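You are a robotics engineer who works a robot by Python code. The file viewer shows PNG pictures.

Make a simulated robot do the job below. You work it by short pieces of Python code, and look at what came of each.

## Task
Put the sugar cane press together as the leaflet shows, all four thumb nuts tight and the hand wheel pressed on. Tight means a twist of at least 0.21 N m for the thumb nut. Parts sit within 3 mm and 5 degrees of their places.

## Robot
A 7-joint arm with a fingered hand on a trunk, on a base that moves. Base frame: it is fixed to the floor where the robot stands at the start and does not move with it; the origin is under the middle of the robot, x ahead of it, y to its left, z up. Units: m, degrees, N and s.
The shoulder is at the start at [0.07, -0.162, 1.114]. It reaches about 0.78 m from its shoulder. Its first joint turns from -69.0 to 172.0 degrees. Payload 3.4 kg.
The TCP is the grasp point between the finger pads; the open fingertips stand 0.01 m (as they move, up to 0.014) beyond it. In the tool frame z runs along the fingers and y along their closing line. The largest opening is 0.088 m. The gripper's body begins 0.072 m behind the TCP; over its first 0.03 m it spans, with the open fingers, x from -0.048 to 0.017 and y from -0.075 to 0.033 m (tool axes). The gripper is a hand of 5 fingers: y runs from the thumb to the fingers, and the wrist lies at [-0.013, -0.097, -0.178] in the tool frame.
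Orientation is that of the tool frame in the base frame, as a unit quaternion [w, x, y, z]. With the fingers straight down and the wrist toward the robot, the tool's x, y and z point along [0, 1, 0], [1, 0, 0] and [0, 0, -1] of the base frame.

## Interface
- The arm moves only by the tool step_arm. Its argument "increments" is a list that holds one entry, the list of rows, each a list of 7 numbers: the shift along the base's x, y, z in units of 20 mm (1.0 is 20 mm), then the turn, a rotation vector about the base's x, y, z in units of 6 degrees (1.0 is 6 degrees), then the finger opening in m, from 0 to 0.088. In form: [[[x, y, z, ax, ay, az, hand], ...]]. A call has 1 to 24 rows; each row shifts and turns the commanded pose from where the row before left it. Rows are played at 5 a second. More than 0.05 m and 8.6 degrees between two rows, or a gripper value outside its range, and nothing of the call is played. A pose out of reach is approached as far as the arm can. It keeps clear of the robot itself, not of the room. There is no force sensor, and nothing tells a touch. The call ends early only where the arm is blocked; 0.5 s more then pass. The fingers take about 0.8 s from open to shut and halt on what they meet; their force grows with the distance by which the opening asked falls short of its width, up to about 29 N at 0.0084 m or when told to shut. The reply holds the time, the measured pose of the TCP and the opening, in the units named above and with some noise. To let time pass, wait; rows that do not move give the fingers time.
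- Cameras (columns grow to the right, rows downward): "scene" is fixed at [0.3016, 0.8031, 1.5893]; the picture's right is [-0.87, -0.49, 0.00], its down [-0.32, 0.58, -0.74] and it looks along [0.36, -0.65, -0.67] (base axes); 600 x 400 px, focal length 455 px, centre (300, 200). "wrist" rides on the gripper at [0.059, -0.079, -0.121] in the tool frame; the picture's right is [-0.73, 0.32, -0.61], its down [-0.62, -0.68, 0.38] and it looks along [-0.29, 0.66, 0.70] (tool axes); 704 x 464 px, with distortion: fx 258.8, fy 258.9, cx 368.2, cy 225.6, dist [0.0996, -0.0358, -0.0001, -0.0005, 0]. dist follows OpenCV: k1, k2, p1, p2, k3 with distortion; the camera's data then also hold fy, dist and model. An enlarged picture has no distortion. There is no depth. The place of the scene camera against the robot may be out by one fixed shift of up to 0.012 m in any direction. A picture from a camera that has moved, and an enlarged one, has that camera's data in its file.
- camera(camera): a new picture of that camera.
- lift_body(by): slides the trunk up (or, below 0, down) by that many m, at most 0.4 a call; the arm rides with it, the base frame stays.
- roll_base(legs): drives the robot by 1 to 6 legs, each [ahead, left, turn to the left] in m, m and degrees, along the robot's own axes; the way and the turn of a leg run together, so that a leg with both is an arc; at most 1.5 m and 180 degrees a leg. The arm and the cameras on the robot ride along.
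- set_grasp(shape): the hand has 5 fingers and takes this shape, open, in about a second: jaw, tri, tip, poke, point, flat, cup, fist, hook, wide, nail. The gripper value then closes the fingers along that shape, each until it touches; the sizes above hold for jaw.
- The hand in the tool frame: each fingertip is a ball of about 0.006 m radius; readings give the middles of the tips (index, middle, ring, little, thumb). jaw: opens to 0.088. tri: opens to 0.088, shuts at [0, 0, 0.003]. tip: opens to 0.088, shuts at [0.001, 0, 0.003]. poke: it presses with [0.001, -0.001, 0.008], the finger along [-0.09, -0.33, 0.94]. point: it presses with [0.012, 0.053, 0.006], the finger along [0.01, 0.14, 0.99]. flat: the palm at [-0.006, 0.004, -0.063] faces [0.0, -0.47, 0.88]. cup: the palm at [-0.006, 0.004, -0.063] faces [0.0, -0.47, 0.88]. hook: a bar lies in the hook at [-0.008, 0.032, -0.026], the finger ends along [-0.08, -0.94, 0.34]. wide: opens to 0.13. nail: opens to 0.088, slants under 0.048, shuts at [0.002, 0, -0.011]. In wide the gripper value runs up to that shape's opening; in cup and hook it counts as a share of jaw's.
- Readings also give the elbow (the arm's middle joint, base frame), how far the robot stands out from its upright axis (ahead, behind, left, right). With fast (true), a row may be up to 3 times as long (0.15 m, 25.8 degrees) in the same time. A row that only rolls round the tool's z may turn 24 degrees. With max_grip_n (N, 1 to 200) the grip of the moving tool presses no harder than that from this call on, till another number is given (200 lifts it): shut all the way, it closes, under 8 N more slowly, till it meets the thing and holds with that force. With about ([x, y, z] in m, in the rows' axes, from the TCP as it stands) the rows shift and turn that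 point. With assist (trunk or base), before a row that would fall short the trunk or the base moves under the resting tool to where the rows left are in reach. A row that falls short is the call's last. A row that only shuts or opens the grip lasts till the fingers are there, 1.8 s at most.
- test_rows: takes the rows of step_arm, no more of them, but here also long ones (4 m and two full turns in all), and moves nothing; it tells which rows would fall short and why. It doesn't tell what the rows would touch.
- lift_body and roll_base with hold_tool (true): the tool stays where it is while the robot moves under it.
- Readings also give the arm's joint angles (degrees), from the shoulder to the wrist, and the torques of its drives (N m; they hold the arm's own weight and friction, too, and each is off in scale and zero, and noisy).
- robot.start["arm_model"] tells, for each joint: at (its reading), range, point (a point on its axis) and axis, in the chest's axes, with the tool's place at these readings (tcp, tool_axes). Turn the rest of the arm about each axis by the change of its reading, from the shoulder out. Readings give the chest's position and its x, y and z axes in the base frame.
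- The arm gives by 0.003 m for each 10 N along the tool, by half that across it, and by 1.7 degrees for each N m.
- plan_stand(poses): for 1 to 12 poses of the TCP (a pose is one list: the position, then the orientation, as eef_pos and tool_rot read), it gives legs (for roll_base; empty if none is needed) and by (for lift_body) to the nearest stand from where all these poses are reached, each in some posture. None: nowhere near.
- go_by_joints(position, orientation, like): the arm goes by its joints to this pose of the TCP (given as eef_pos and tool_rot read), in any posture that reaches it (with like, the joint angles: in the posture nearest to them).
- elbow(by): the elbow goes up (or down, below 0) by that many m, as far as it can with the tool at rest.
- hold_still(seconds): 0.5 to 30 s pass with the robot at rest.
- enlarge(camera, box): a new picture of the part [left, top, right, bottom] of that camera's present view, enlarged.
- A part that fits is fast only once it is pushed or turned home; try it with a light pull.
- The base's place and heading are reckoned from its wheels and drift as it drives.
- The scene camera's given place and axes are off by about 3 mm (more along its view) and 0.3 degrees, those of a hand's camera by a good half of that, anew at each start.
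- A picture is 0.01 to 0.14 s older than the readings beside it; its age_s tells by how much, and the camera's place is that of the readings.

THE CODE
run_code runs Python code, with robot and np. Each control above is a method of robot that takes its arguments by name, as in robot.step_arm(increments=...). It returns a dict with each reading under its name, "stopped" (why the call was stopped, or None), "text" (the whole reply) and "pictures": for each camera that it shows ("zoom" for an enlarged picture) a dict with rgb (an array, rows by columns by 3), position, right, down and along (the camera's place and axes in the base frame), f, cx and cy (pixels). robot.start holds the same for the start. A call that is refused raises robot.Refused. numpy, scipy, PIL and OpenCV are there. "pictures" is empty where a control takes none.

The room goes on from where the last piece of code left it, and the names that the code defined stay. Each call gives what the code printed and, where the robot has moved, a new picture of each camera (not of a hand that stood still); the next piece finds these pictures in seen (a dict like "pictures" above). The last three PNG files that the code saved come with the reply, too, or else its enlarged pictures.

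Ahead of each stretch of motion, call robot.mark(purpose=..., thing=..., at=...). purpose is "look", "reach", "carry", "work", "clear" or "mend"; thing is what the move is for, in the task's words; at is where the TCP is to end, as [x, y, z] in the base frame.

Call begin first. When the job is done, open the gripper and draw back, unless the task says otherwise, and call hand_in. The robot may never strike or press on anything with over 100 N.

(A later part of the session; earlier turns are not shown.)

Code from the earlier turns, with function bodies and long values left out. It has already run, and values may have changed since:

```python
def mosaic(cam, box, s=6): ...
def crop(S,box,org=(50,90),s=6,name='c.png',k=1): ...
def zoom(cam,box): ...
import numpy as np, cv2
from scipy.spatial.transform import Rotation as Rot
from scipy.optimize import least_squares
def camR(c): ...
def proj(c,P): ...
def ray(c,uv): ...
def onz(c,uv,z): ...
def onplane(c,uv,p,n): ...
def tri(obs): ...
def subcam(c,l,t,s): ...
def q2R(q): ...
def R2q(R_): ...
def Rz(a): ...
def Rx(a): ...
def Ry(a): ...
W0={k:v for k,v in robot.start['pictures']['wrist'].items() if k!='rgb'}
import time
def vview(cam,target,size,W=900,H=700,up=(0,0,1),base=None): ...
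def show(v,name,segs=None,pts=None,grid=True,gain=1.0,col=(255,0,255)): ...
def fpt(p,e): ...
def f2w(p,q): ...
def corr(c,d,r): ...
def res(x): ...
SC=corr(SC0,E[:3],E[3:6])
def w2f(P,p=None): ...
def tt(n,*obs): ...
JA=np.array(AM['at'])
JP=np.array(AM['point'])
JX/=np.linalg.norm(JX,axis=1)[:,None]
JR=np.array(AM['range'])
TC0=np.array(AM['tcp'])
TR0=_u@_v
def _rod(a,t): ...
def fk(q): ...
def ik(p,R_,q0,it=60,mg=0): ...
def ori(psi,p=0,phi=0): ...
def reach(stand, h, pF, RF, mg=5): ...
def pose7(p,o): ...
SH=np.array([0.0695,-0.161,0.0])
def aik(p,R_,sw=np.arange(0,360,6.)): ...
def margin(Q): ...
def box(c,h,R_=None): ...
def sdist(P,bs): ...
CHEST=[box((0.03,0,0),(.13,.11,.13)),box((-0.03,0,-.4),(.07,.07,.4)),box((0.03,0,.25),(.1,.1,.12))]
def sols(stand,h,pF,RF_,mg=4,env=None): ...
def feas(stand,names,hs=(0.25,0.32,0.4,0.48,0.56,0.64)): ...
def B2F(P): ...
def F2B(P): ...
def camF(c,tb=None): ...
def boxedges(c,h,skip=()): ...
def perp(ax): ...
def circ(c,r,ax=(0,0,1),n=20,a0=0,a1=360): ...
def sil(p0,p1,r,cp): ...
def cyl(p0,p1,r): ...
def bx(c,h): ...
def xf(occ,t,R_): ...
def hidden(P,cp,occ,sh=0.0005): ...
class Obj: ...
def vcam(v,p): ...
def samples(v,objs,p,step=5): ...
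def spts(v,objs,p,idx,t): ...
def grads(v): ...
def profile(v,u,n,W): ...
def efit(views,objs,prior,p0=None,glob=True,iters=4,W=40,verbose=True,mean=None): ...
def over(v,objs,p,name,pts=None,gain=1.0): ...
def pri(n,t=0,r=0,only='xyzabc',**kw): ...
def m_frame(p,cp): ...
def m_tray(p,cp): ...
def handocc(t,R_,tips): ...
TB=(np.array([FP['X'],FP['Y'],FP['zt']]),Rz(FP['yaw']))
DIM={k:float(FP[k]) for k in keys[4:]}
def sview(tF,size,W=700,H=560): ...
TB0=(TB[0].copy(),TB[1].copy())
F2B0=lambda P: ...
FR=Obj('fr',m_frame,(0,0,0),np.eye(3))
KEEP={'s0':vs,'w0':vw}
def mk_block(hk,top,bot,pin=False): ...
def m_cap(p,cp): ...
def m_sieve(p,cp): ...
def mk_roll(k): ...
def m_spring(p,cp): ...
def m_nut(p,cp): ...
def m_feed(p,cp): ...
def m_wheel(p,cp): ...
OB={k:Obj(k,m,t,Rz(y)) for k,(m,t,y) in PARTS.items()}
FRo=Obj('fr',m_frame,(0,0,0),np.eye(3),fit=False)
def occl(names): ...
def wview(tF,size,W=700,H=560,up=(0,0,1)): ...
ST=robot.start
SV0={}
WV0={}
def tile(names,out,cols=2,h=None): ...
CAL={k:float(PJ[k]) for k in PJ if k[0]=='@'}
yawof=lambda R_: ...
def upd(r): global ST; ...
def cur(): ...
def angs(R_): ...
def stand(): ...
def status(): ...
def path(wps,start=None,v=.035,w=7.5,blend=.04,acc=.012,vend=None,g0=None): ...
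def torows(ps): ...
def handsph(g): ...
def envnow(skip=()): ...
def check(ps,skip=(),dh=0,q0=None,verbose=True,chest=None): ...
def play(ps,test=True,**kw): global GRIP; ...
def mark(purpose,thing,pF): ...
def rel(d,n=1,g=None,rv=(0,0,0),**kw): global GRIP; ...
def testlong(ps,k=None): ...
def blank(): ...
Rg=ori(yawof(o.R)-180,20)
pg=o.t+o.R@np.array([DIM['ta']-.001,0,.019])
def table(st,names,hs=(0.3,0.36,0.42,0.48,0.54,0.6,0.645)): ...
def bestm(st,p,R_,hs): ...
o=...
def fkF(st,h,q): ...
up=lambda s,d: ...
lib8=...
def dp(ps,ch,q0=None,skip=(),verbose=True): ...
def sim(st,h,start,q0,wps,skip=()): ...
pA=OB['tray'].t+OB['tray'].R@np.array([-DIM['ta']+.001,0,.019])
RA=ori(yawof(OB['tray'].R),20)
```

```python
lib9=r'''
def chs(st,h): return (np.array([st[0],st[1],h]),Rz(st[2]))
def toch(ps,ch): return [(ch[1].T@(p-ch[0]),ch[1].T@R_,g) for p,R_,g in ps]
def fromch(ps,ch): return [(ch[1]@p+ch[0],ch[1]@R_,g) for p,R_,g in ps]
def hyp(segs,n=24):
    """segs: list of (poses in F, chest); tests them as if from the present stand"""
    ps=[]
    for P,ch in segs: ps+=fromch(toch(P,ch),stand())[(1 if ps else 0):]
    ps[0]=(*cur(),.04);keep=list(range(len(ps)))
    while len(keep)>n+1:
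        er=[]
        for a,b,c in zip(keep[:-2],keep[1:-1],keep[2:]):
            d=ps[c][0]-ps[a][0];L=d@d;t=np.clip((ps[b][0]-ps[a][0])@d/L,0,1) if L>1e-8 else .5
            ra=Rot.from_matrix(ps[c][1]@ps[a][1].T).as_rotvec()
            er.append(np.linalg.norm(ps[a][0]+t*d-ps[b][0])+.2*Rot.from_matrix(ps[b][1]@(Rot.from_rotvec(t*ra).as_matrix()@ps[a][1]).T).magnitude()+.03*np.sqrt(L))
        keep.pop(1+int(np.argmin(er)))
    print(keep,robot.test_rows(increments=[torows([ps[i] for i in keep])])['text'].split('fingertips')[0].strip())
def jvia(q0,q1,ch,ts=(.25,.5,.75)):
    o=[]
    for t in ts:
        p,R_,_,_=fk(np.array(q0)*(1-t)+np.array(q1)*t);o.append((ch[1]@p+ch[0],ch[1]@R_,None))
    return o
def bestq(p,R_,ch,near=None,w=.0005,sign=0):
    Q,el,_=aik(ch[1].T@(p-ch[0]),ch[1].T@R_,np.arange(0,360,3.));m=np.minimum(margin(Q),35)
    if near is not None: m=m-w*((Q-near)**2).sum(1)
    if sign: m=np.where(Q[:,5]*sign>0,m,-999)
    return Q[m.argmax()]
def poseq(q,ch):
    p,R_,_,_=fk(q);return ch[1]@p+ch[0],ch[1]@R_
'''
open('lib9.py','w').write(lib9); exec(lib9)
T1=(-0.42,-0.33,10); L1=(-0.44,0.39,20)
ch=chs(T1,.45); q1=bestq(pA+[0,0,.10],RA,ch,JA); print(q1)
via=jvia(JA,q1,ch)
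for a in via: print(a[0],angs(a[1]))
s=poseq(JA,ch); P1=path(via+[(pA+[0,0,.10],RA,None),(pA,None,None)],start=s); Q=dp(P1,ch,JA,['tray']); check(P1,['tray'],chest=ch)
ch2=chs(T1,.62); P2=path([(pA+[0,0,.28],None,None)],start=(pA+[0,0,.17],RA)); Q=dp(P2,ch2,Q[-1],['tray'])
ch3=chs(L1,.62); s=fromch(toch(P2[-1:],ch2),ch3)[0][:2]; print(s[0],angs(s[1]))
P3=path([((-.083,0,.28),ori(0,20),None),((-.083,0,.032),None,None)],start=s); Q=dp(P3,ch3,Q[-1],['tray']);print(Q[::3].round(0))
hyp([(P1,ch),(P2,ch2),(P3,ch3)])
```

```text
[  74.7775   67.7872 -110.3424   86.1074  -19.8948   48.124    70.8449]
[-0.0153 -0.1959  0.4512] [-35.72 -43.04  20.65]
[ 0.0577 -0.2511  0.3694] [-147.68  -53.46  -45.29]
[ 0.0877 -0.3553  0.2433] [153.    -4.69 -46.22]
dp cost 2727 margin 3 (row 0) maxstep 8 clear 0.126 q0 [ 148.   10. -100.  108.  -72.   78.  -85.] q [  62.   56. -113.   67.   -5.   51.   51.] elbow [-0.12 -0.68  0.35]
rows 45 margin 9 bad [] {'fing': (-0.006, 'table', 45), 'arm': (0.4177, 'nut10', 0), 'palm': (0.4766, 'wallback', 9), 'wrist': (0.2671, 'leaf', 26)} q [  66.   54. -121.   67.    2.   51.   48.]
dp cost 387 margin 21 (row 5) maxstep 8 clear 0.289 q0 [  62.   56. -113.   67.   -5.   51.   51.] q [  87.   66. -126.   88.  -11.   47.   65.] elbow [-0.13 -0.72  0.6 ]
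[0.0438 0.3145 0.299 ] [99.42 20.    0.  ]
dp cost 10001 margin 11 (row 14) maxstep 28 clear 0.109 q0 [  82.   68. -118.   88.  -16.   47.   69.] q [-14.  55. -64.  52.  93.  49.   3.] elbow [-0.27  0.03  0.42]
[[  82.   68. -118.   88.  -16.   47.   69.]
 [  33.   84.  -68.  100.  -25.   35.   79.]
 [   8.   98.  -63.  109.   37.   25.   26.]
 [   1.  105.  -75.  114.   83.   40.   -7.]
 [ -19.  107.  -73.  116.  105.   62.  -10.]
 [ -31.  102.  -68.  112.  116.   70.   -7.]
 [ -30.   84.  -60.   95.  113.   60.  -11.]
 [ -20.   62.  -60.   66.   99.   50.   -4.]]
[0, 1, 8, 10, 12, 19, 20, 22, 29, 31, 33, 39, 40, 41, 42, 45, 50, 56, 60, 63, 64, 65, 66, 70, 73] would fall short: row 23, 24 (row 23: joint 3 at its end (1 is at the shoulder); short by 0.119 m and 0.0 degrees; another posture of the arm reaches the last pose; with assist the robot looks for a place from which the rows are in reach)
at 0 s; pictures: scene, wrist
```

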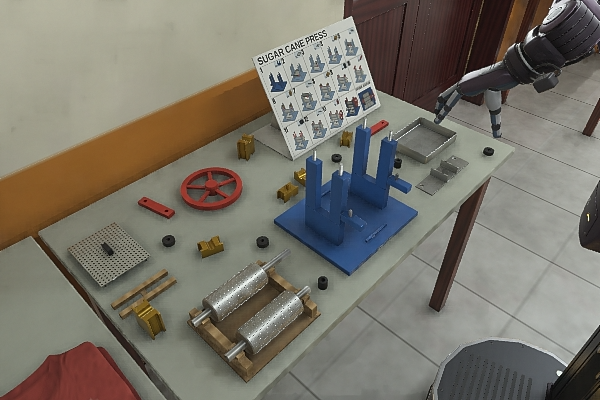

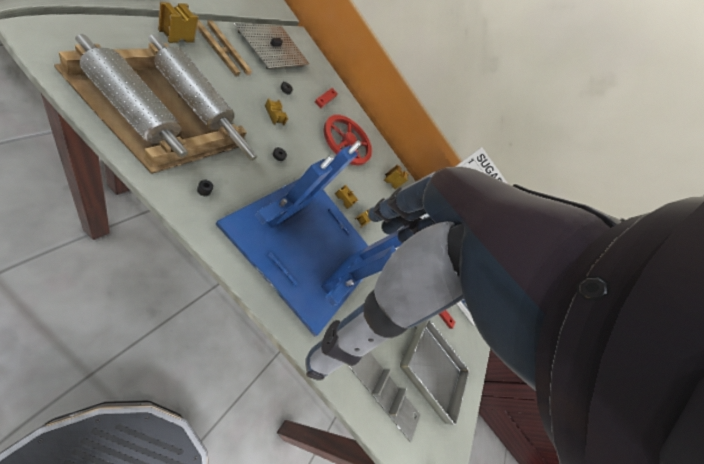

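```python
for T1,h in [((-0.42,-0.33,10),.45),((-0.42,-0.4,0),.48),((-0.40,-0.36,15),.5),((-0.38,-0.36,25),.5)]:
  for p_ in (20,12):
    ch=chs(T1,h); RA_=ori(89.4,p_)
    Q,el,_=aik(ch[1].T@(pA-ch[0]),ch[1].T@RA_,np.arange(0,360,10.)); k=(margin(Q)>10)&(Q[:,5]<0)
    print(T1,h,p_); print(np.c_[Q[k],margin(Q[k])][::2].round(0))
ch=chs((-0.42,-0.33,10),.45); q1=bestq(pA+[0,0,.10],RA,ch,None,sign=-1); print(q1)
for a in jvia(JA,q1,ch,np.linspace(0,1,9)): print(a[0],angs(a[1]),a[1][:,2])
```

```text
(-0.42, -0.33, 10) 0.45 20
[[  44.   57.  -81.   67.  150.  -54. -114.   14.]
 [  28.   53.  -51.   67.  128.  -62. -104.   19.]]
(-0.42, -0.33, 10) 0.45 12
[[  56.   59.  -97.   74.  149.  -45. -108.   15.]
 [  35.   57.  -63.   74.  125.  -53.  -96.   28.]
 [  21.   49.  -35.   74.  106.  -65.  -89.   16.]]
(-0.42, -0.4, 0) 0.48 20
[[  52.   35.  -92.   58.  149.  -49. -112.   15.]
 [  41.   34.  -68.   58.  126.  -56. -102.   25.]
 [  33.   29.  -46.   58.  106.  -66.  -97.   15.]]
(-0.42, -0.4, 0) 0.48 12
[[  60.   36. -104.   65.  147.  -40. -104.   17.]
 [  48.   36.  -79.   65.  122.  -48.  -92.   33.]
 [  37.   32.  -56.   65.  103.  -59.  -87.   22.]
 [  29.   25.  -35.   65.   86.  -71.  -86.   10.]]
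(-0.4, -0.36, 15) 0.5 20
[[  26.   54.  -62.   66.  143.  -51. -116.   21.]
 [  14.   48.  -36.   66.  121.  -60. -106.   21.]
 [   8.   39.  -14.   66.  103.  -71. -101.   10.]]
(-0.4, -0.36, 15) 0.5 12
[[  34.   58.  -76.   74.  140.  -41. -108.   24.]
 [  18.   53.  -46.   74.  117.  -51.  -97.   30.]
 [   8.   43.  -22.   74.   99.  -63.  -92.   18.]]
(-0.38, -0.36, 25) 0.5 20
[[  56.   65. -129.   75. -151.  -46. -160.   12.]
 [  -4.   60.  -33.   75.  141.  -49. -117.   23.]
 [ -11.   49.  -10.   75.  119.  -59. -106.   22.]]
(-0.38, -0.36, 25) 0.5 12
[[  14.   69.  -63.   82.  151.  -35. -118.   13.]
 [  -6.   61.  -29.   82.  124.  -44. -101.   37.]
 [ -13.   49.   -7.   82.  105.  -57.  -94.   24.]
 [ -12.   37.    9.   82.   90.  -71.  -92.   10.]]
[ 44.7051  67.6572 -68.3809  86.1074 138.7388 -54.8675 -94.6577]
[-0.0734 -0.1829  0.4985] [10.    0.02 -0.03] [ 0.0005 -0.0005 -1.    ]
[-0.1408 -0.1465  0.4921] [ 20.23 -35.73  30.83] [-0.6478  0.3074 -0.6971]
[-0.1392 -0.1197  0.5664] [ 55.54 -55.73  90.83] [-0.8177  0.5756  0.0082]
[-0.0301 -0.1305  0.6301] [ 93.92 -48.4  160.38] [-0.3832  0.6798  0.6254]
[ 0.1309 -0.1905  0.5969] [ 104.54  -32.59 -151.06] [0.35   0.5778 0.7373]
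[ 0.2434 -0.2844  0.4578] [ 105.03  -19.84 -108.67] [0.8868 0.3507 0.3011]
[ 0.2453 -0.3792  0.282 ] [103.37  -8.76 -68.51] [ 0.9181  0.1609 -0.3621]
[ 0.1553 -0.448   0.1556] [ 99.31   4.34 -32.06] [ 0.5135  0.1491 -0.845 ]
[ 0.0433 -0.4885  0.1194] [89.46 19.93 -0.01] [ 0.0034  0.3409 -0.9401]
at 0 s; pictures: none, as the robot has not moved
```

```python
lib10=r'''
def fkb(Q):
    n=len(Q);R_=np.tile(np.eye(3),(n,1,1));t=np.zeros((n,3));ps=[]
    for i in range(7):
        ps.append(R_@JP[i]+t);Ri=Rot.from_rotvec(np.radians(Q[:,i]-JA[i])[:,None]*JX[i]).as_matrix()
        t=t+(R_@(JP[i]-Ri@JP[i])[:,:,None])[:,:,0];R_=R_@Ri
    return R_@TC0+t,R_@TR0,np.stack(ps,1)
def optpath(q0,pG,RG,q1,ch,n=10,skip=(),wq=.0012,wr=.12,clr=.03):
    c,A=ch;e=[b for k,b in envnow(skip).items() if (b[0][2]+b[1].max()>.06 or k=='table') and not k.startswith('wheel')]
    H=handsph(.06)[[0,2,3,17,25,32,39,46,53]];t=np.linspace(0,1,4)[:,None,None]
    def res(x):
        Q=np.vstack([q0,x.reshape(n,7)]);p,R_,ps=fkb(Q);P=p@A.T+c;RR=A@R_
        dr=(Rot.from_matrix(RR[1:])*Rot.from_matrix(RR[:-1]).inv()).as_rotvec();dp_=np.diff(P,axis=0);dq=np.diff(Q,axis=0)
        X=np.einsum('nij,kj->nki',RR,H[:,:3])+P[:,None];fa=ps[:,3]*(1-t)+ps[:,5]*t
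        return np.concatenate([dp_.ravel(),wr*dr.ravel(),wq*dq.ravel(),np.diff(dp_,axis=0).ravel(),wr*np.diff(dr,axis=0).ravel(),30*(P[-1]-pG),5*Rot.from_matrix(RR[-1]@RG.T).as_rotvec(),
          .004*np.maximum(22-np.minimum(Q-JR[:,0],JR[:,1]-Q),0)[2:].ravel(),6*np.maximum(clr-(sdist(X,e)-H[:,3]),0)[1:-1].ravel(),6*np.maximum(.075-sdist(fa@A.T+c,e),0).ravel(),6*np.maximum(.07-sdist(fa,CHEST),0).ravel()])
    x0=np.linspace(q0,q1,n+1)[1:].ravel();s=least_squares(res,x0,max_nfev=40,x_scale=10.)
    Q=np.vstack([q0,s.x.reshape(n,7)]);p,R_,_=fkb(Q)
    return Q,[(A@p[i]+c,A@R_[i],None) for i in range(1,n)]+[(np.array(pG),RG,None)],s.cost
'''
open('lib10.py','w').write(lib10); exec(lib10)
T1=(-0.42,-0.38,5); ch=chs(T1,.48); RA=ori(89.4,17); t0=time.time()
q1=bestq(pA+[0,0,.08],RA,ch,None,sign=-1)
Q,via,cst=optpath(JA,pA+[0,0,.08],RA,q1,ch); print(time.time()-t0,cst); print(Q.round(0))
for a in via: print(a[0],angs(a[1]))
P1=path(via+[(pA,None,None)],start=poseq(JA,ch)); check(P1,['tray'],chest=ch); hyp([(P1,ch)])
```

```text
2.9405994415283203 0.040214867413667865
[[ 145.   10.  -97.  108.  -74.   81.  -84.]
 [ 139.   18. -106.  107.  -60.   70.  -76.]
 [ 130.   28. -115.  108.  -47.   59.  -72.]
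 [ 121.   38. -122.  110.  -33.   47.  -70.]
 [ 109.   47. -126.  114.  -18.   35.  -70.]
 [  98.   54. -126.  118.    2.   23.  -73.]
 [  89.   58. -124.  122.   28.   11.  -79.]
 [  80.   60. -115.  123.   57.   -1.  -84.]
 [  71.   61. -103.  117.   87.  -13.  -88.]
 [  62.   59.  -92.  104.  114.  -28.  -92.]
 [  55.   53.  -85.   82.  136.  -46.  -93.]]
[-0.0478 -0.2815  0.4829] [ -9.73 -24.27  13.53]
[-0.0341 -0.299   0.4375] [-23.02 -50.52  21.9 ]
[-0.0208 -0.3165  0.3922] [-48.46 -76.35  15.7 ]
[-0.0082 -0.3345  0.3472] [ 173.32  -75.38 -102.98]
[ 0.0032 -0.3538  0.3027] [ 150.98  -52.96 -103.4 ]
[ 0.0133 -0.3756  0.2594] [140.29 -33.44 -88.73]
[ 0.0225 -0.4     0.2175] [130.22 -17.02 -69.99]
[ 0.0303 -0.4271  0.1772] [119.06  -3.29 -48.69]
[ 0.0372 -0.4567  0.138 ] [105.86   8.28 -25.41]
[ 0.0434 -0.4883  0.099 ] [89.4 17.   0. ]
rows 48 margin 9 bad [] {'fing': (-0.0035, 'table', 48), 'arm': (0.4512, 'nut10', 0), 'palm': (0.2192, 'nut10', 31), 'wrist': (0.1996, 'nut10', 37)} q [  52.   44.  -94.   64.  150.  -46. -112.]
[0, 1, 4, 8, 10, 13, 15, 17, 19, 22, 24, 25, 27, 29, 31, 33, 35, 37, 39, 41, 43, 44, 45, 46, 48] every row is in reach
at 0 s; pictures: scene, wrist
```

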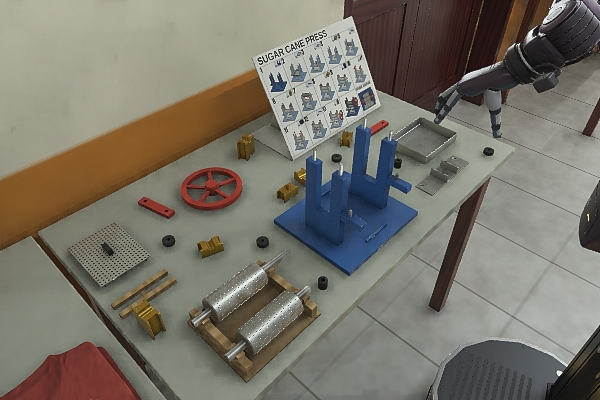

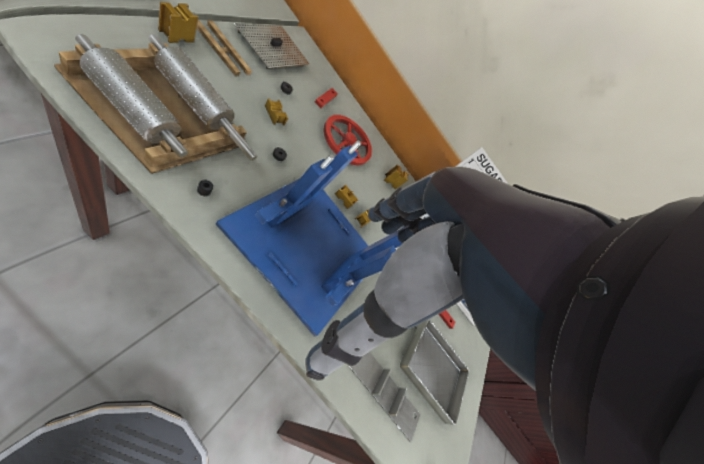

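```python
ch2=chs(T1,.64); P2=path([(pA+[0,0,.27],None,None)],start=(pA+[0,0,.16],RA)); Q=dp(P2,ch2,np.array([45,44,-80,64,135,-50,-105]),['tray'])
for L1 in [(-0.44,0.39,20),(-0.46,0.36,10)]:
    ch3=chs(L1,.64); s=fromch(toch(P2[-1:],ch2),ch3)[0][:2]; print(s[0],angs(s[1]))
    P3=path([((-.083,0,.28),ori(0,17),None),((-.083,0,.032),None,None)],start=s); Q3=dp(P3,ch3,Q[-1],['tray']);print(Q3[::4].round(0))
    hyp([(P1,ch),(P2,ch2),(P3,ch3)])
```

```text
dp cost 314 margin 26 (row 0) maxstep 7 clear 0.285 q0 [  45.   44.  -80.   64.  138.  -49. -106.] q [ 54.  56. -79.  87. 129. -48. -85.] elbow [-0.15 -0.76  0.53]
[0.0356 0.4053 0.289 ] [104.4  17.    0. ]
dp cost 5131 margin 24 (row 10) maxstep 18 clear 0.106 q0 [ 49.  55. -72.  87. 125. -51. -82.] q [  -8.   12.   73.   45.   84.  -49. -108.] elbow [-0.32  0.16  0.35]
[[  49.   55.  -72.   87.  125.  -51.  -82.]
 [  -5.   58.  -11.  106.  100.  -49.  -61.]
 [ -35.   36.   31.  116.   84.  -53.  -50.]
 [ -40.   18.   52.  116.   75.  -54.  -43.]
 [ -32.    8.   64.  108.   66.  -55.  -43.]
 [ -18.    4.   68.   82.   70.  -52.  -73.]
 [  -8.   12.   73.   45.   84.  -49. -108.]]
[0, 1, 8, 13, 17, 22, 24, 27, 29, 33, 37, 39, 43, 44, 45, 48, 53, 56, 59, 64, 67, 68, 69, 72, 77] every row is in reach
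[0.011  0.2925 0.289 ] [94.4 17.   0. ]
dp cost 4775 margin 22 (row 15) maxstep 15 clear 0.106 q0 [ 49.  55. -72.  87. 125. -51. -82.] q [  -2.    7.   59.   53.   76.  -43. -101.] elbow [-0.35  0.15  0.34]
[[ 49.  55. -72.  87. 125. -51. -82.]
 [  2.  60. -20. 103. 101. -44. -60.]
 [-27.  40.  22. 114.  77. -50. -41.]
 [-28.  19.  42. 118.  59. -57. -32.]
 [-19.   6.  51. 109.  52. -58. -42.]
 [-10.   3.  53.  78.  65. -45. -75.]]
[0, 1, 8, 13, 17, 19, 22, 24, 27, 29, 33, 37, 39, 43, 44, 45, 48, 53, 57, 62, 66, 67, 68, 71, 76] every row is in reach
at 0 s; pictures: scene, wrist
```

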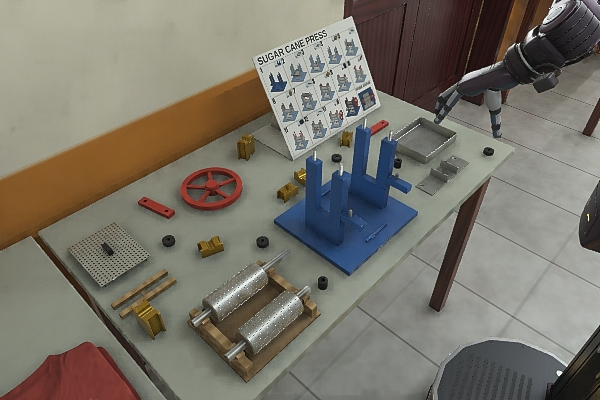

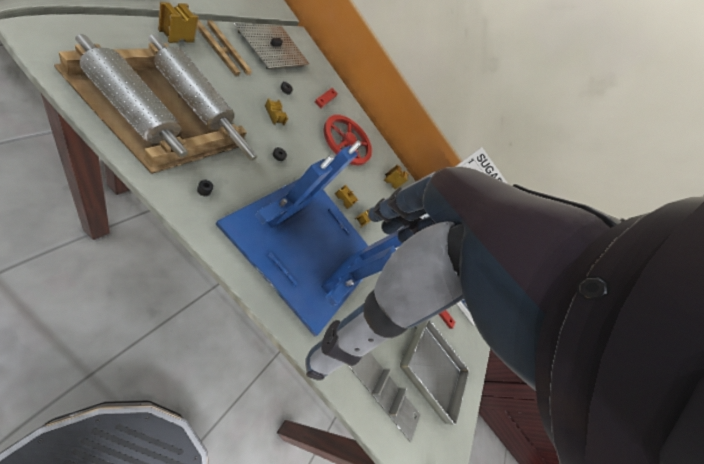

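```python
print([w2f(onz(SC,uv,0)) for uv in [(429,306),(442,312)]], w2f(onz(W0,(93,238),0)))
def roll(st,**kw):
    x,y,hd=ST['robot x, y, heading']; tg=F2B([st[0],st[1],0]); th=st[2]+yawof(TB[1])-hd
    d=Rz(-hd-th/2)@np.array([tg[0]-x,tg[1]-y,0]); d/=np.sinc(np.radians(th)/2/np.pi)
    r=upd(robot.roll_base(legs=[[round(float(d[0]),4),round(float(d[1]),4),round(float(th),2)]],**kw))
    if r['stopped']: print('STOPPED',r['text'][:300])
def lift(h,**kw):
    r=upd(robot.lift_body(by=round(float(h-stand()[0][2]),4),**kw))
    if r['stopped']: print('STOPPED',r['text'][:300])
mark('reach','tray',pA)
roll(T1); status(); lift(.48); status(); print(ST['text'])
```

```text
[array([-0.0885, -0.514 , -0.8032]), array([-0.1428, -0.5255, -0.8032])] [-0.1319  0.4766 -0.8032]
t 2.1 tcp [-0.0638 -0.2658  0.3589] ang [ 4.99 -0.1   0.23] open 0.0878 q [145.4, 10.4, -97.3, 108.5, -73.9, 80.7, -84.3] elbow [-0.16  -0.544  0.561] chest [-0.423 -0.379  0.31 ] 4.9 stopped None
t 4.8 tcp [-0.0642 -0.264   0.5279] ang [ 4.99 -0.09  0.07] open 0.0878 q [145.5, 10.4, -97.4, 108.4, -73.7, 80.7, -84.4] elbow [-0.155 -0.547  0.732] chest [-0.421 -0.38   0.478] 4.9 stopped None
time_s: 4.8
eef_pos: [0.4564, -0.1946, 1.3311]
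tool_rot: [-0.001, 0.767, 0.642, 0.0]
gripper_width: 0.0878
shape: jaw
fingertips: [[0.0054, 0.0493, 0.0014], [-0.0083, 0.0497, 0.0034], [-0.0225, 0.0504, 0.0], [-0.036, 0.0477, -0.0165], [0.0002, -0.0496, 0.0015]]
joint angles: [145.5, 10.4, -97.4, 108.4, -73.7, 80.7, -84.4]
joint torques: [8.01, 2.86, 2.47, -3.36, -0.31, 0.19, 0.08]
elbow: [0.2951, -0.4437, 1.535]
trunk travel left (down, up): [-0.77, 0.17]
robot x, y, heading: [0.0836, -0.212, -10.2]
stands out: [0.432, 0.261, 0.261, 0.261]
chest position: [0.0818, -0.2139, 1.2816]
chest axes: [[0.9841, -0.1775, -0.0005], [0.1775, 0.9841, 0.0008], [0.0003, -0.0008, 1.0]]
at 5 s; pictures: scene, wrist
```

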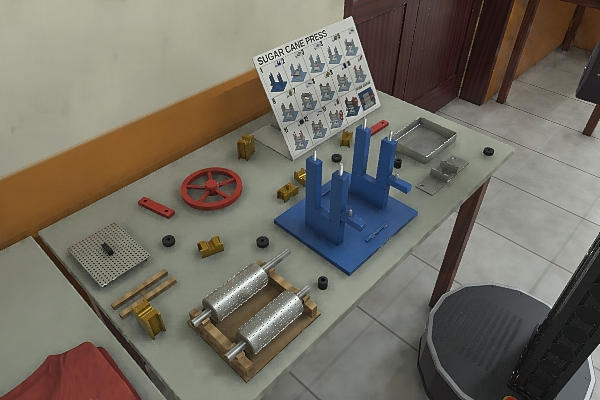

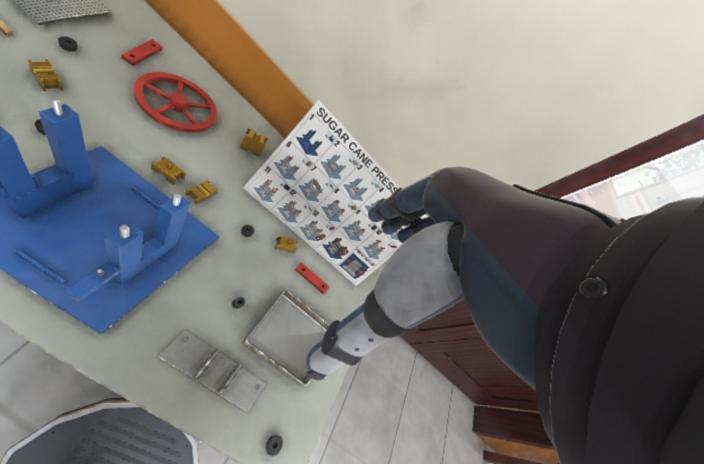

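```python
ps_=[robot.camera(camera='wrist') for i in range(4)]
print(ps_[0].keys()); print(ps_[0]['text'])
print(np.array([r['pictures']['wrist']['position'] for r in ps_]),np.array([r['pictures']['wrist']['along'] for r in ps_]))
v=wview((0,0,.1),.42,1000,900); print(v['spread'],v['n']); v['cg']=[('@w',v['RT']),('@r',np.eye(3))]; v['objs']=[FR]
v2=wview((0,-.33,0),.36,900,700); v2['cg']=v['cg']; v2['objs']=[OB[k] for k in('tray','feed','spr2','capR','topA')]+[FRo]
q=efit([v,v2],None,{**pri('@r',.005,.3,z=.003,c=.6)},p0=CAL,W=30)
over(v,None,q,'t0.png');over(v2,None,q,'t1.png');tile(['t0.png','t1.png'],'a.png',h=600)
KEEP['w1']=v;KEEP['w1b']=v2
```

```text
dict_keys(['stopped', 'text', 'taken', 'pictures'])
taken
[[ 0.3902 -0.1246  1.4521]
 [ 0.3902 -0.1246  1.4521]
 [ 0.3902 -0.1246  1.4521]
 [ 0.3902 -0.1246  1.4521]] [[ 0.5956 -0.4005 -0.6964]
 [ 0.5956 -0.4005 -0.6964]
 [ 0.5956 -0.4005 -0.6964]
 [ 0.5956 -0.4005 -0.6964]]
[0. 0. 0.] 5
n 2328 inl 0.77 @r_x=-0.57(0.47) @r_y=2.37(0.49) @r_z=-2.24(0.24) @r_a=-0.09(0.04) @r_b=0.03(0.04) @r_c=-0.15(0.02)
at 5 s; pictures: a.png
```

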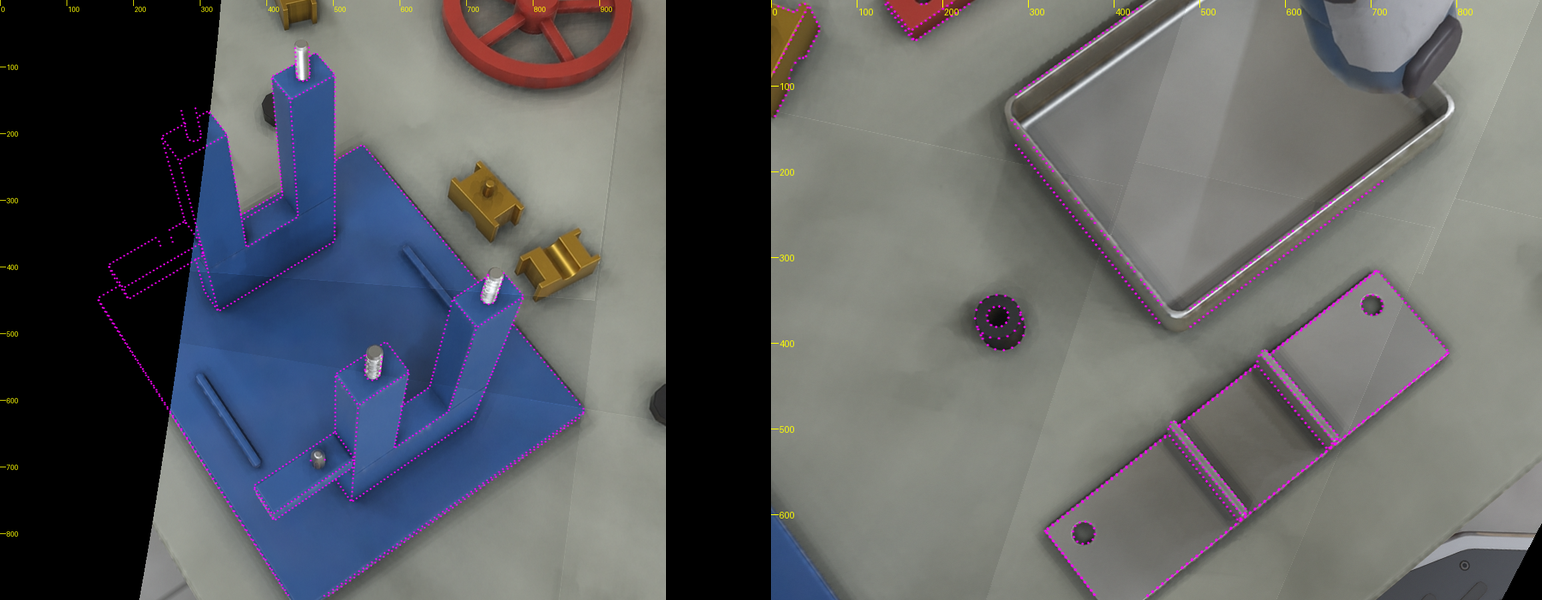

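```python
def applyreg(v,q,nm='@r',yaw=True):
    global TB
    g=lambda k:q.get(nm+'_'+k,0.)
    cp=v['position'];Rr=Rot.from_rotvec(np.radians([g('a'),g('b'),g('c')])).as_matrix()
    tF=Rr@(v['tcp']-cp)+cp+np.array([g('x'),g('y'),g('z')])
    tB=v['TB'][1]@v['tcp']+v['TB'][0];Rn=v['TB'][1]@Rz(-g('c') if yaw else 0)
    TB=(tB-Rn@tF,Rn);print('reg: tcp moved',((tF-v['tcp'])*1000).round(1),'tilt',round(g('a'),2),round(g('b'),2),'yaw',round(g('c'),2))
applyreg(v,q)
ch=stand(); qn=np.array(ST['joint angles']); G=pA+[0,0,.05]
q1=bestq(G,RA,ch,None,sign=-1)
Q,via,cst=optpath(qn,G,RA,q1,ch)
via=[(a[0],a[1],g) for a,g in zip(via,np.linspace(.088,.026,len(via)))]
P1=path(via,w=8.2,v=.04); check(P1); testlong(P1)
t=robot.test_rows(increments=[torows(P1)[:24]])['text']; print(t[:40])
if play(P1): pass
status(); print(ST['fingertips'],ST['joint torques'])
```

```text
reg: tcp moved [-0.8  2.  -2.2] tilt -0.09 0.03 yaw -0.15
rows 42 margin 8 bad [] {'fing': (0.0287, 'tray1', 42), 'arm': (0.4485, 'nut10', 5), 'palm': (0.1941, 'tray1', 26), 'wrist': (0.1733, 'tray1', 30)} q [ 53.  50. -85.  76. 138. -47. -98.]
every row is in reach

every row is in reach
fingertips at the 
t 14.9 tcp [ 0.0435 -0.4884  0.0714] ang [89.41 17.28  0.04] open 0.0247 q [84.6, 39.2, -145.9, 75.9, 23.6, 41.5, 39.9] elbow [-0.078 -0.692  0.432] chest [-0.423 -0.378  0.48 ] 4.8 stopped None
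[[0.0043, 0.0182, 0.0031], [-0.0094, 0.019, 0.0023], [-0.0235, 0.021, -0.0002], [-0.0361, 0.0224, -0.0106], [0.0002, -0.0198, 0.0033]] [11.01, 0.5, 1.97, -0.64, 0.43, 0.63, 0.16]
at 15 s; pictures: scene, wrist
```

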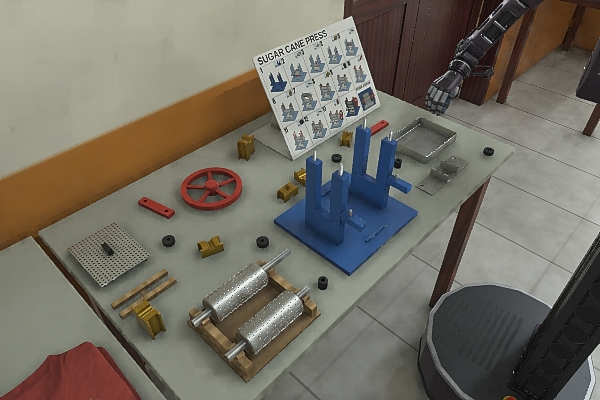

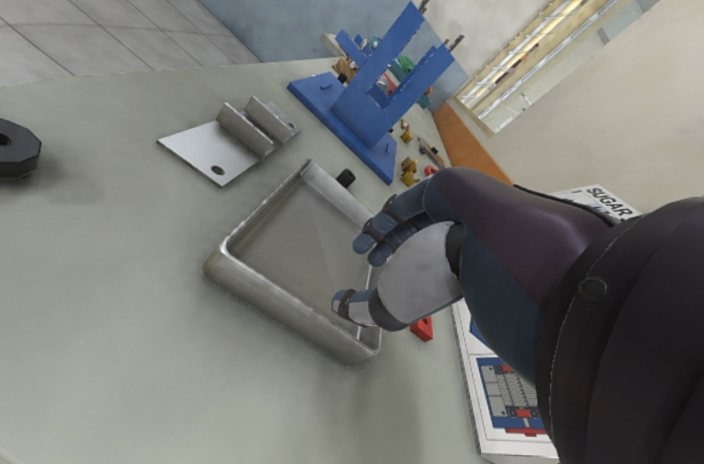

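```python
def tipsF(): 
    p,R_=cur(); return [p+R_@np.array(t) for t in ST['fingertips']]
v=wview((0.04,-.45,0.03),.22,1000,800); v['cg']=[('@w',v['RT']),('@r',np.eye(3))]; v['objs']=[OB['tray']]
v2=wview((-0.04,-.2,0.06),.40,1000,800); v2['cg']=v['cg']; v2['objs']=[FR,OB['feed'],OB['spr2']]+occl(['tray'])
v3=wview((-0.124,-.494,0.01),.08,400,400); v3['cg']=v['cg']; v3['objs']=[OB['nut1']]
q=efit([v,v2,v3],None,{**pri('@r',.003,.3,c=.4),**pri('tray',.001,.5,'xyc'),**pri('nut1',.001,6,'xyc')},p0=CAL,W=30)
over(v,None,q,'t0.png',pts=tipsF());over(v2,None,q,'t1.png');tile(['t0.png','t1.png'],'a.png',h=700)
KEEP['w2']=v;KEEP['w2b']=v2;KEEP['w2c']=v3
s=sview(cur()[0]+[0,-.03,.03],.22,700,600); show(vcam(s,CAL)|{'rgb':s['rgb']},'b.png',pts=tipsF(),gain=1.5)
```

```text
n 1812 inl 0.80 @r_x=3.29(0.39) @r_y=-0.40(0.33) @r_z=2.60(0.44) @r_a=-0.00(0.05) @r_b=-0.07(0.06) @r_c=-0.06(0.04) tray_x=-0.02(0.34) tray_y=-1.87(0.31) tray_c=0.03(0.28) nut1_x=0.44(0.26) nut1_y=0.78(0.28) nut1_c=-2.12(1.16)
at 15 s; pictures: a.png, b.png
```

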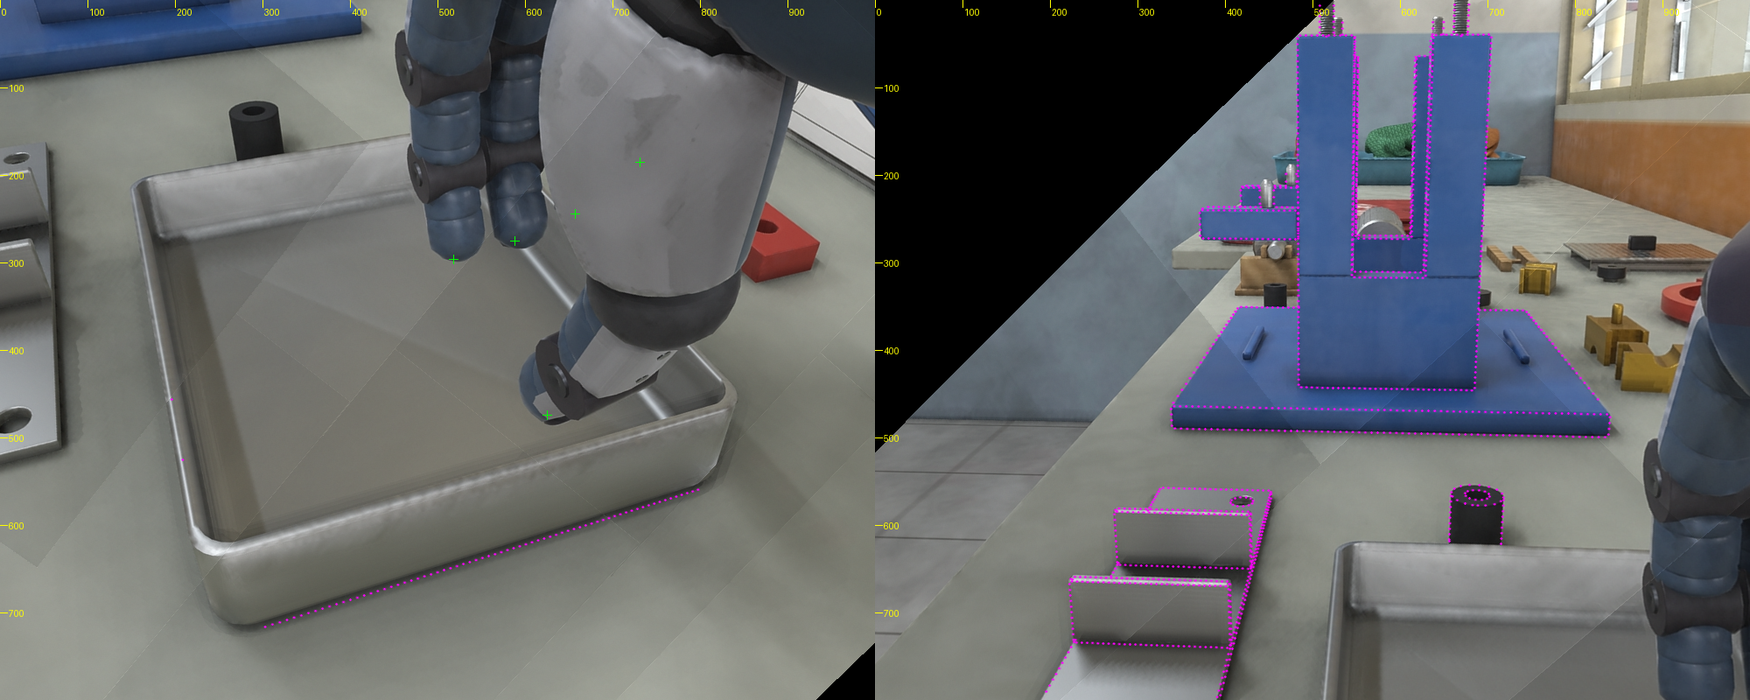

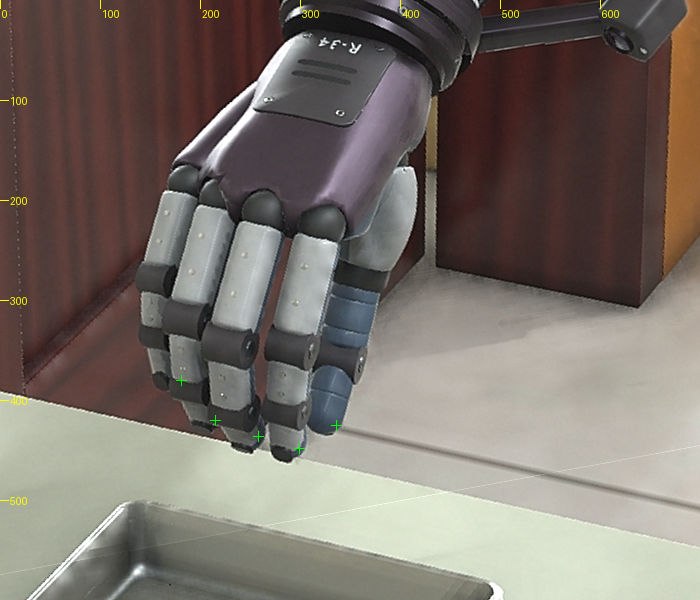

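```python
print(ST['pictures'].keys())
OFFS=[]
def camoff(st,c):
    R_=q2R(st['tool_rot']); return R_.T@(c['position']-np.array(st['eef_pos'])),R_.T@camR(c).T
c=robot.camera(camera='wrist')['pictures']['wrist']
OFFS+=[camoff(robot.start,W0),camoff(ps_[0] and {'tool_rot':[-0.001,0.767,0.642,0.0],'eef_pos':[0.4564,-0.1946,1.3311]},ps_[0]['pictures']['wrist']),camoff(ST,c)]
for a,b in OFFS: print(a,np.degrees(Rot.from_matrix(b@OFFS[0][1].T).as_rotvec()))
print(OFFS[0][1].T)
if 'wrist' in ST['pictures']: print(ST['pictures']['wrist']['position'],c['position'])
p_,R_=cur()
vt=wview(p_,.08,800,700); 
cpos=vt['position']; 
# tips placed by the camera's own pose and the nominal mount
Rm=np.mean([b for a,b in OFFS],0); Rtool=(TB[1].T@camR(c).T)@Rm.T; ptool=cpos-Rtool@np.array([.059,-.079,-.121])
segs=[]
for t in ST['fingertips']:
    X=ptool+Rtool@np.array(t); d=(X-cpos)/np.linalg.norm(X-cpos); segs+=circ(X,.006,d)
show(vt,'a.png',segs=segs,gain=1.4)
```

```text
dict_keys([])
[ 0.0607 -0.0777 -0.1191] [0. 0. 0.]
[ 0.0574 -0.0777 -0.1208] [-0.1728  0.1126  0.0803]
[ 0.0592 -0.0777 -0.1199] [-0.1124 -0.0155  0.0054]
[[-0.7253  0.3235 -0.6076]
 [-0.624  -0.6818  0.3819]
 [-0.2907  0.6561  0.6964]]
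at 15 s; pictures: a.png
```

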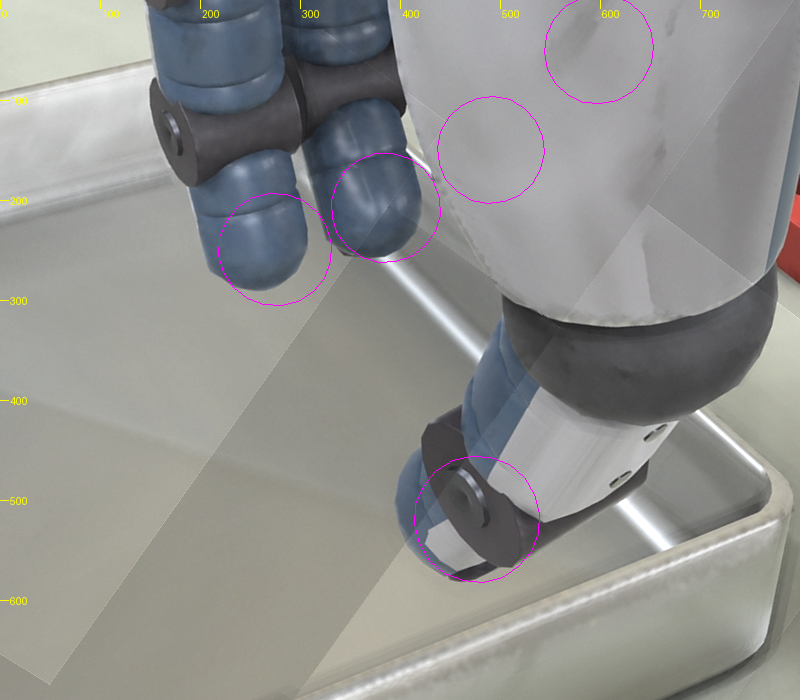

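```python
# fold the camera's small mounting error (seen on the fingertips) into the calibration
CAL.update({'@w_x':-.0014,'@w_y':-.0004,'@w_z':.0004})
q=efit([KEEP['w2'],KEEP['w2b'],KEEP['w2c']],None,{**pri('@r',.003,.3,c=.4)},p0={**q,**CAL,'@r_x':.002},W=20)
applyreg(KEEP['w2'],q)
RCAM=Rot.from_matrix(np.array([b for a,b in OFFS])).mean().as_matrix(); PCAM=np.mean([a for a,b in OFFS],0)
G=pA+[0,-.001,-.0005]
ps=path([(G,RA,.024)],v=.02,acc=.008); play(ps); status()
rel([0,0,0],1,g=0.0); status(); print(ST['fingertips'])
mark('carry','tray',(-.083,0,.032))
tq0=np.array(ST['joint torques'])
ps=path([(cur()[0]+[0,0,.03],None,0.)],v=.012,acc=.006); play(ps); status(); print(ST['fingertips'],np.array(ST['joint torques'])-tq0)
s=sview(cur()[0]+[0,.06,0],.3,800,600); show(vcam(s,CAL)|{'rgb':s['rgb']},'b.png',gain=1.3)
```

```text
n 1812 inl 0.80 @r_x=2.36(0.31) @r_y=0.23(0.14) @r_z=3.78(0.31) @r_a=-0.00(0.04) @r_b=-0.07(0.05) @r_c=-0.05(0.03)
reg: tcp moved [2.6 0.2 3.8] tilt -0.0 -0.07 yaw -0.05
t 16.4 tcp [ 0.043  -0.4889  0.0167] ang [89.46 16.57  0.16] open 0.0233 q [69.6, 37.3, -133.3, 62.6, 13.8, 44.0, 43.2] elbow [-0.09  -0.683  0.375] chest [-0.419 -0.377  0.483] 4.7 stopped None
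t 17.8 tcp [ 0.0429 -0.4894  0.0164] ang [89.48 16.47  0.03] open 0.0006 q [69.6, 37.3, -133.4, 62.6, 13.8, 43.9, 43.1] elbow [-0.09  -0.683  0.375] chest [-0.419 -0.377  0.483] 4.7 stopped None
[[0.0033, 0.0054, 0.0025], [-0.01, 0.0043, 0.003], [-0.0229, 0.0033, 0.001], [-0.0364, 0.0051, -0.0101], [0.0015, -0.0046, 0.0019]]
t 19.1 tcp [ 0.0439 -0.4877  0.0463] ang [89.19 16.9   0.37] open 0.0 q [72.2, 42.7, -127.5, 70.5, 2.9, 40.6, 51.7] elbow [-0.097 -0.704  0.387] chest [-0.42  -0.377  0.483] 4.7 stopped None
[[0.005, 0.007, 0.003], [-0.008, 0.0035, 0.0028], [-0.0232, 0.0003, -0.0008], [-0.0349, 0.0028, -0.0094], [0.0037, -0.0031, 0.0008]] [0.7  0.03 0.54 0.59 0.09 0.11 0.  ]
at 19 s; pictures: scene, wrist, b.png
```

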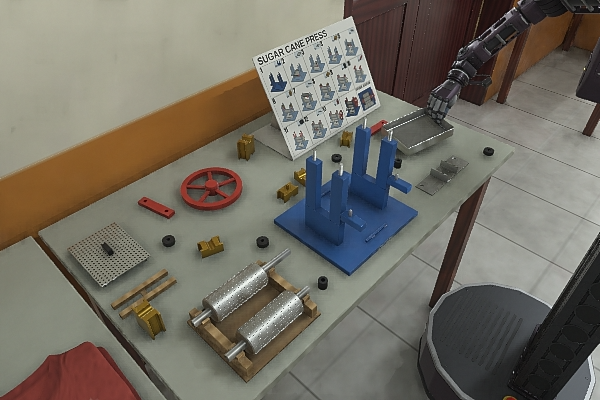

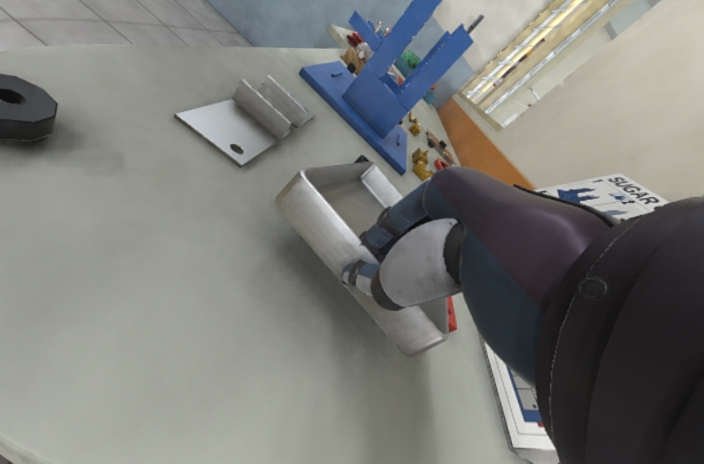

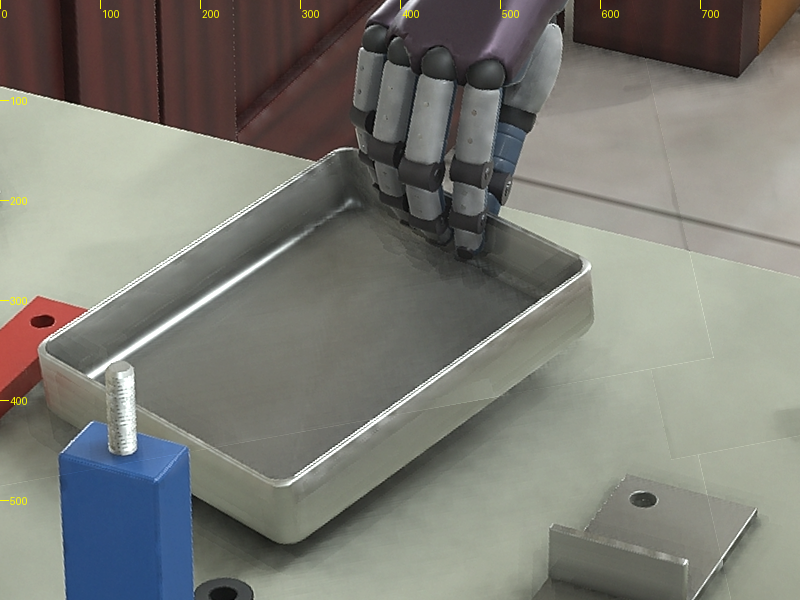

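```python
lib11=r'''
HANDPOLY=np.array([(422,178),(445,164),(520,184),(560,192),(720,195),(720,480),(555,480),(530,388),(476,348),(458,297),(455,228),(425,212)],np.float32)
def handocc(t,R_,tips):
    O=[]
    kn=[(.012,.026,-.058),(-.005,.029,-.061),(-.022,.027,-.061),(-.038,.021,-.063)]
    for k,tp in zip(kn,tips[:4]):
        k=np.array(k);tp=np.array(tp);L=np.linalg.norm(tp-k);md=(k+tp)/2+np.array([0,1,.3])*min(.012,.5*np.sqrt(max(.068**2-L*L,0)))
        O+=[('k',k,md,.009),('k',md,tp,.0075)]
    k=np.array([-.003,-.036,-.066]);tp=np.array(tips[4]);md=k*.5+tp*.5+np.array([0,-.004,0])
    O+=[('k',k,md,.012),('k',md,tp,.0078)]
    return xf(O,t,R_)
def bodyocc(t,R_):
    O=[('k',np.array([x,-.04,-.108]),np.array([x2,.022,-.066]),.014) for x,x2 in((.003,.007),(-.013,-.013),(-.028,-.034))]
    return xf(O+[('k',np.array([-.013,-.097,-.178]),np.array([-.013,-.07,-.142]),.04),('k',np.array([.062,-.085,-.128]),np.array([.063,-.086,-.129]),.018)],t,R_)
def addmask(v):
    H,W=v['rgb'].shape[:2];bad=(v['rgb'].sum(2)==0)
    if v['cam']=='wrist':
        U,V_=np.meshgrid(np.arange(0,W,4)+2.,np.arange(0,H,4)+2.)
        d=((U-v['cx'])/v['f'])[...,None]*v['right']+((V_-v['cy'])/v['f'])[...,None]*v['down']+v['along']
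        Rc=v['Rcam']@v.get('TB',TB0)[1];c=dict(W0,position=np.zeros(3),right=Rc[0],down=Rc[1],along=Rc[2]);uv=proj(c,d)
        m=np.zeros((500,740),np.uint8);cv2.fillPoly(m,[HANDPOLY.astype(np.int32)],1)
        mm=m[np.clip(uv[...,1].astype(int),0,499),np.clip(uv[...,0].astype(int),0,739)]
        bad|=cv2.resize(mm,None,fx=4,fy=4,interpolation=cv2.INTER_NEAREST)[:H,:W]>0
    v['mask']=cv2.dilate(cv2.morphologyEx(bad.astype(np.uint8),cv2.MORPH_OPEN,np.ones((5,5))),np.ones((11,11)))>0
_samples0=globals().get('_samples0',samples)
def samples(v,objs,p,step=5):
    idx,t,u,n=_samples0(v,objs,p,step)
    if 'mask' not in v: addmask(v)
    k=~v['mask'][u[:,1].astype(int),u[:,0].astype(int)]
    return idx[k],t[k],u[k],n[k]
def snap():
    global WC
    WC=robot.camera(camera='wrist')['pictures']['wrist'];OFFS.append(camoff(ST,WC));return WC
def curc():
    """tool pose in F from the camera's pose"""
    R_=camR(WC).T@RCAM.T;return B2F(WC['position']-R_@PCAM),TB[1].T@R_
def wview(tF,size,W=700,H=560,up=(0,0,1),objs=None):
    v=camF(vview('wrist',F2B(tF),size,W,H,up=up,base=WC));t,RT=curc()
    v.update(cg=[('@w',RT),('@r',np.eye(3))],tcp=t,RT=RT,occ=handocc(t,RT,ST['fingertips']),TB=TB,objs=objs,tips=ST['fingertips']);return v
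def sview(tF,size,W=700,H=560,objs=None,hand=True):
    v=camF(vview('scene',F2B0(tF),size,W,H,base=SC),TB0);t,RT=cur()
    v.update(cg=[('@s',np.eye(3))],objs=objs,occ=(handocc(t,RT,ST['fingertips'])+bodyocc(t,RT)) if hand else []);return v
def clickfit(o,obs,p=None,prior=None):
    p=dict(p or CAL);prior=prior or pri(o.n,.02,20);ks=list(prior)
    def res(x):
        q={**p,**dict(zip(ks,x))};t,R_=o.pose(q)
        return np.concatenate([(proj(vcam(v,q),t+R_@np.array(L))-uv)/2 for v,L,uv in obs]+[x/np.array([prior[k] for k in ks])])
    s=least_squares(res,np.zeros(len(ks)),x_scale=[prior[k] for k in ks]);print('click rms px %.1f'%(2*np.sqrt(np.mean(s.fun[:2*len(obs)]**2))))
    return {**p,**dict(zip(ks,s.x))}
def rpy(R_): return Rot.from_matrix(R_).as_euler('xyz',degrees=True).round(2)
def overs(vs,p,name='a.png',h=600,cols=None,gain=1.2,pts=None):
    ns=[]
    for i,v in enumerate(vs): over(v,None,p,'t%d.png'%i,gain=gain,pts=pts);ns.append('t%d.png'%i)
    tile(ns,name,cols=cols or len(vs),h=h)
def m_tray(p,cp):
    a,b,h,r=p['ta'],p['tb'],p['th'],.011;E_=[];O=[]
    for s in(-1,1):
        for z,i in((h-.0007,.001),(.002,p['tt'])):
            E_+=[[(-a+r,s*(b-i),z),(a-r,s*(b-i),z)],[(s*(a-i),-b+r,z),(s*(a-i),b-r,z)]]
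        O+=[bx((0,s*(b-.002),h/2),(a-.004,.0005,h/2-.001)),bx((s*(a-.002),0,h/2),(.0005,b-.004,h/2-.001))]
    O+=[bx((0,0,.003),(a-.003,b-.003,.002))]
    return E_,O
'''
open('lib11.py','w').write(lib11); exec(lib11); DIM['tt']=.001; OB['tray'].m=m_tray
for k in('w2','w0','w1','w1b'): 
    v=KEEP[k]
    if k=='w2': v['occ']=handocc(v['tcp'],v['RT'],[[0.0043,0.0182,0.0031],[-0.0094,0.019,0.0023],[-0.0235,0.021,-0.0002],[-0.0361,0.0224,-0.0106],[0.0002,-0.0198,0.0033]])
    else: v['occ']=handocc(v.get('tcp',B2F(robot.start['eef_pos'])),v['cg'][0][1],robot.start['fingertips'])
WV0['tray']['occ']=[]
qq=efit([KEEP['w2'],SV0['tray'],WV0['tray']],None,{**pri('tray',.002,.5,'xyc'),'ta':.002,'tb':.002,'th':.002,'tt':.002},p0={**q,'tray_y':0},W=20)
DIM.update({k:qq[k] for k in('ta','tb','th','tt')})
snap(); o=OB['tray']; a,b,h=DIM['ta']-.003,DIM['tb']-.003,DIM['th']
s['objs']=[o,FRo]
q2=clickfit(o,[(s,(a,-b,h),(41,350)),(s,(a,b,h),(285,483)),(s,(-a,b,h),(591,265)),(s,(-a,-b,h),(343,150))],prior=pri('tray',.02,20))
w=wview(cur()[0]+[-.01,.04,0],.22,900,700,objs=[o])
q2=efit([s,w],None,pri('tray',.003,2),p0=q2,W=30); t,R_=o.pose(q2); print(t,rpy(R_)); overs([s,w],q2)
print([round((t+R_@np.array([i*a,j*b,0]))[2],4) for i in(-1,1) for j in(-1,1)], cur()[0],curc()[0])
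```

```text
n 929 inl 0.85 tray_x=-1.63(0.21) tray_y=-1.07(0.13) tray_c=0.07(0.13) ta=83.62(0.16) tb=65.37(0.20) th=30.19(0.16) tt=0.94(0.18)
click rms px 0.8
n 436 inl 0.74 tray_x=15.14(0.31) tray_y=11.53(0.36) tray_z=29.94(0.20) tray_a=-6.99(0.16) tray_b=2.00(0.24) tray_c=-17.86(0.31)
[ 0.0593 -0.3942  0.0299] [ 0.82  7.19 71.59]
[np.float64(0.0391), np.float64(0.0409), np.float64(0.019), np.float64(0.0207)] [ 0.0439 -0.4877  0.0463] [ 0.0443 -0.49    0.0461]
at 19 s; pictures: a.png
```

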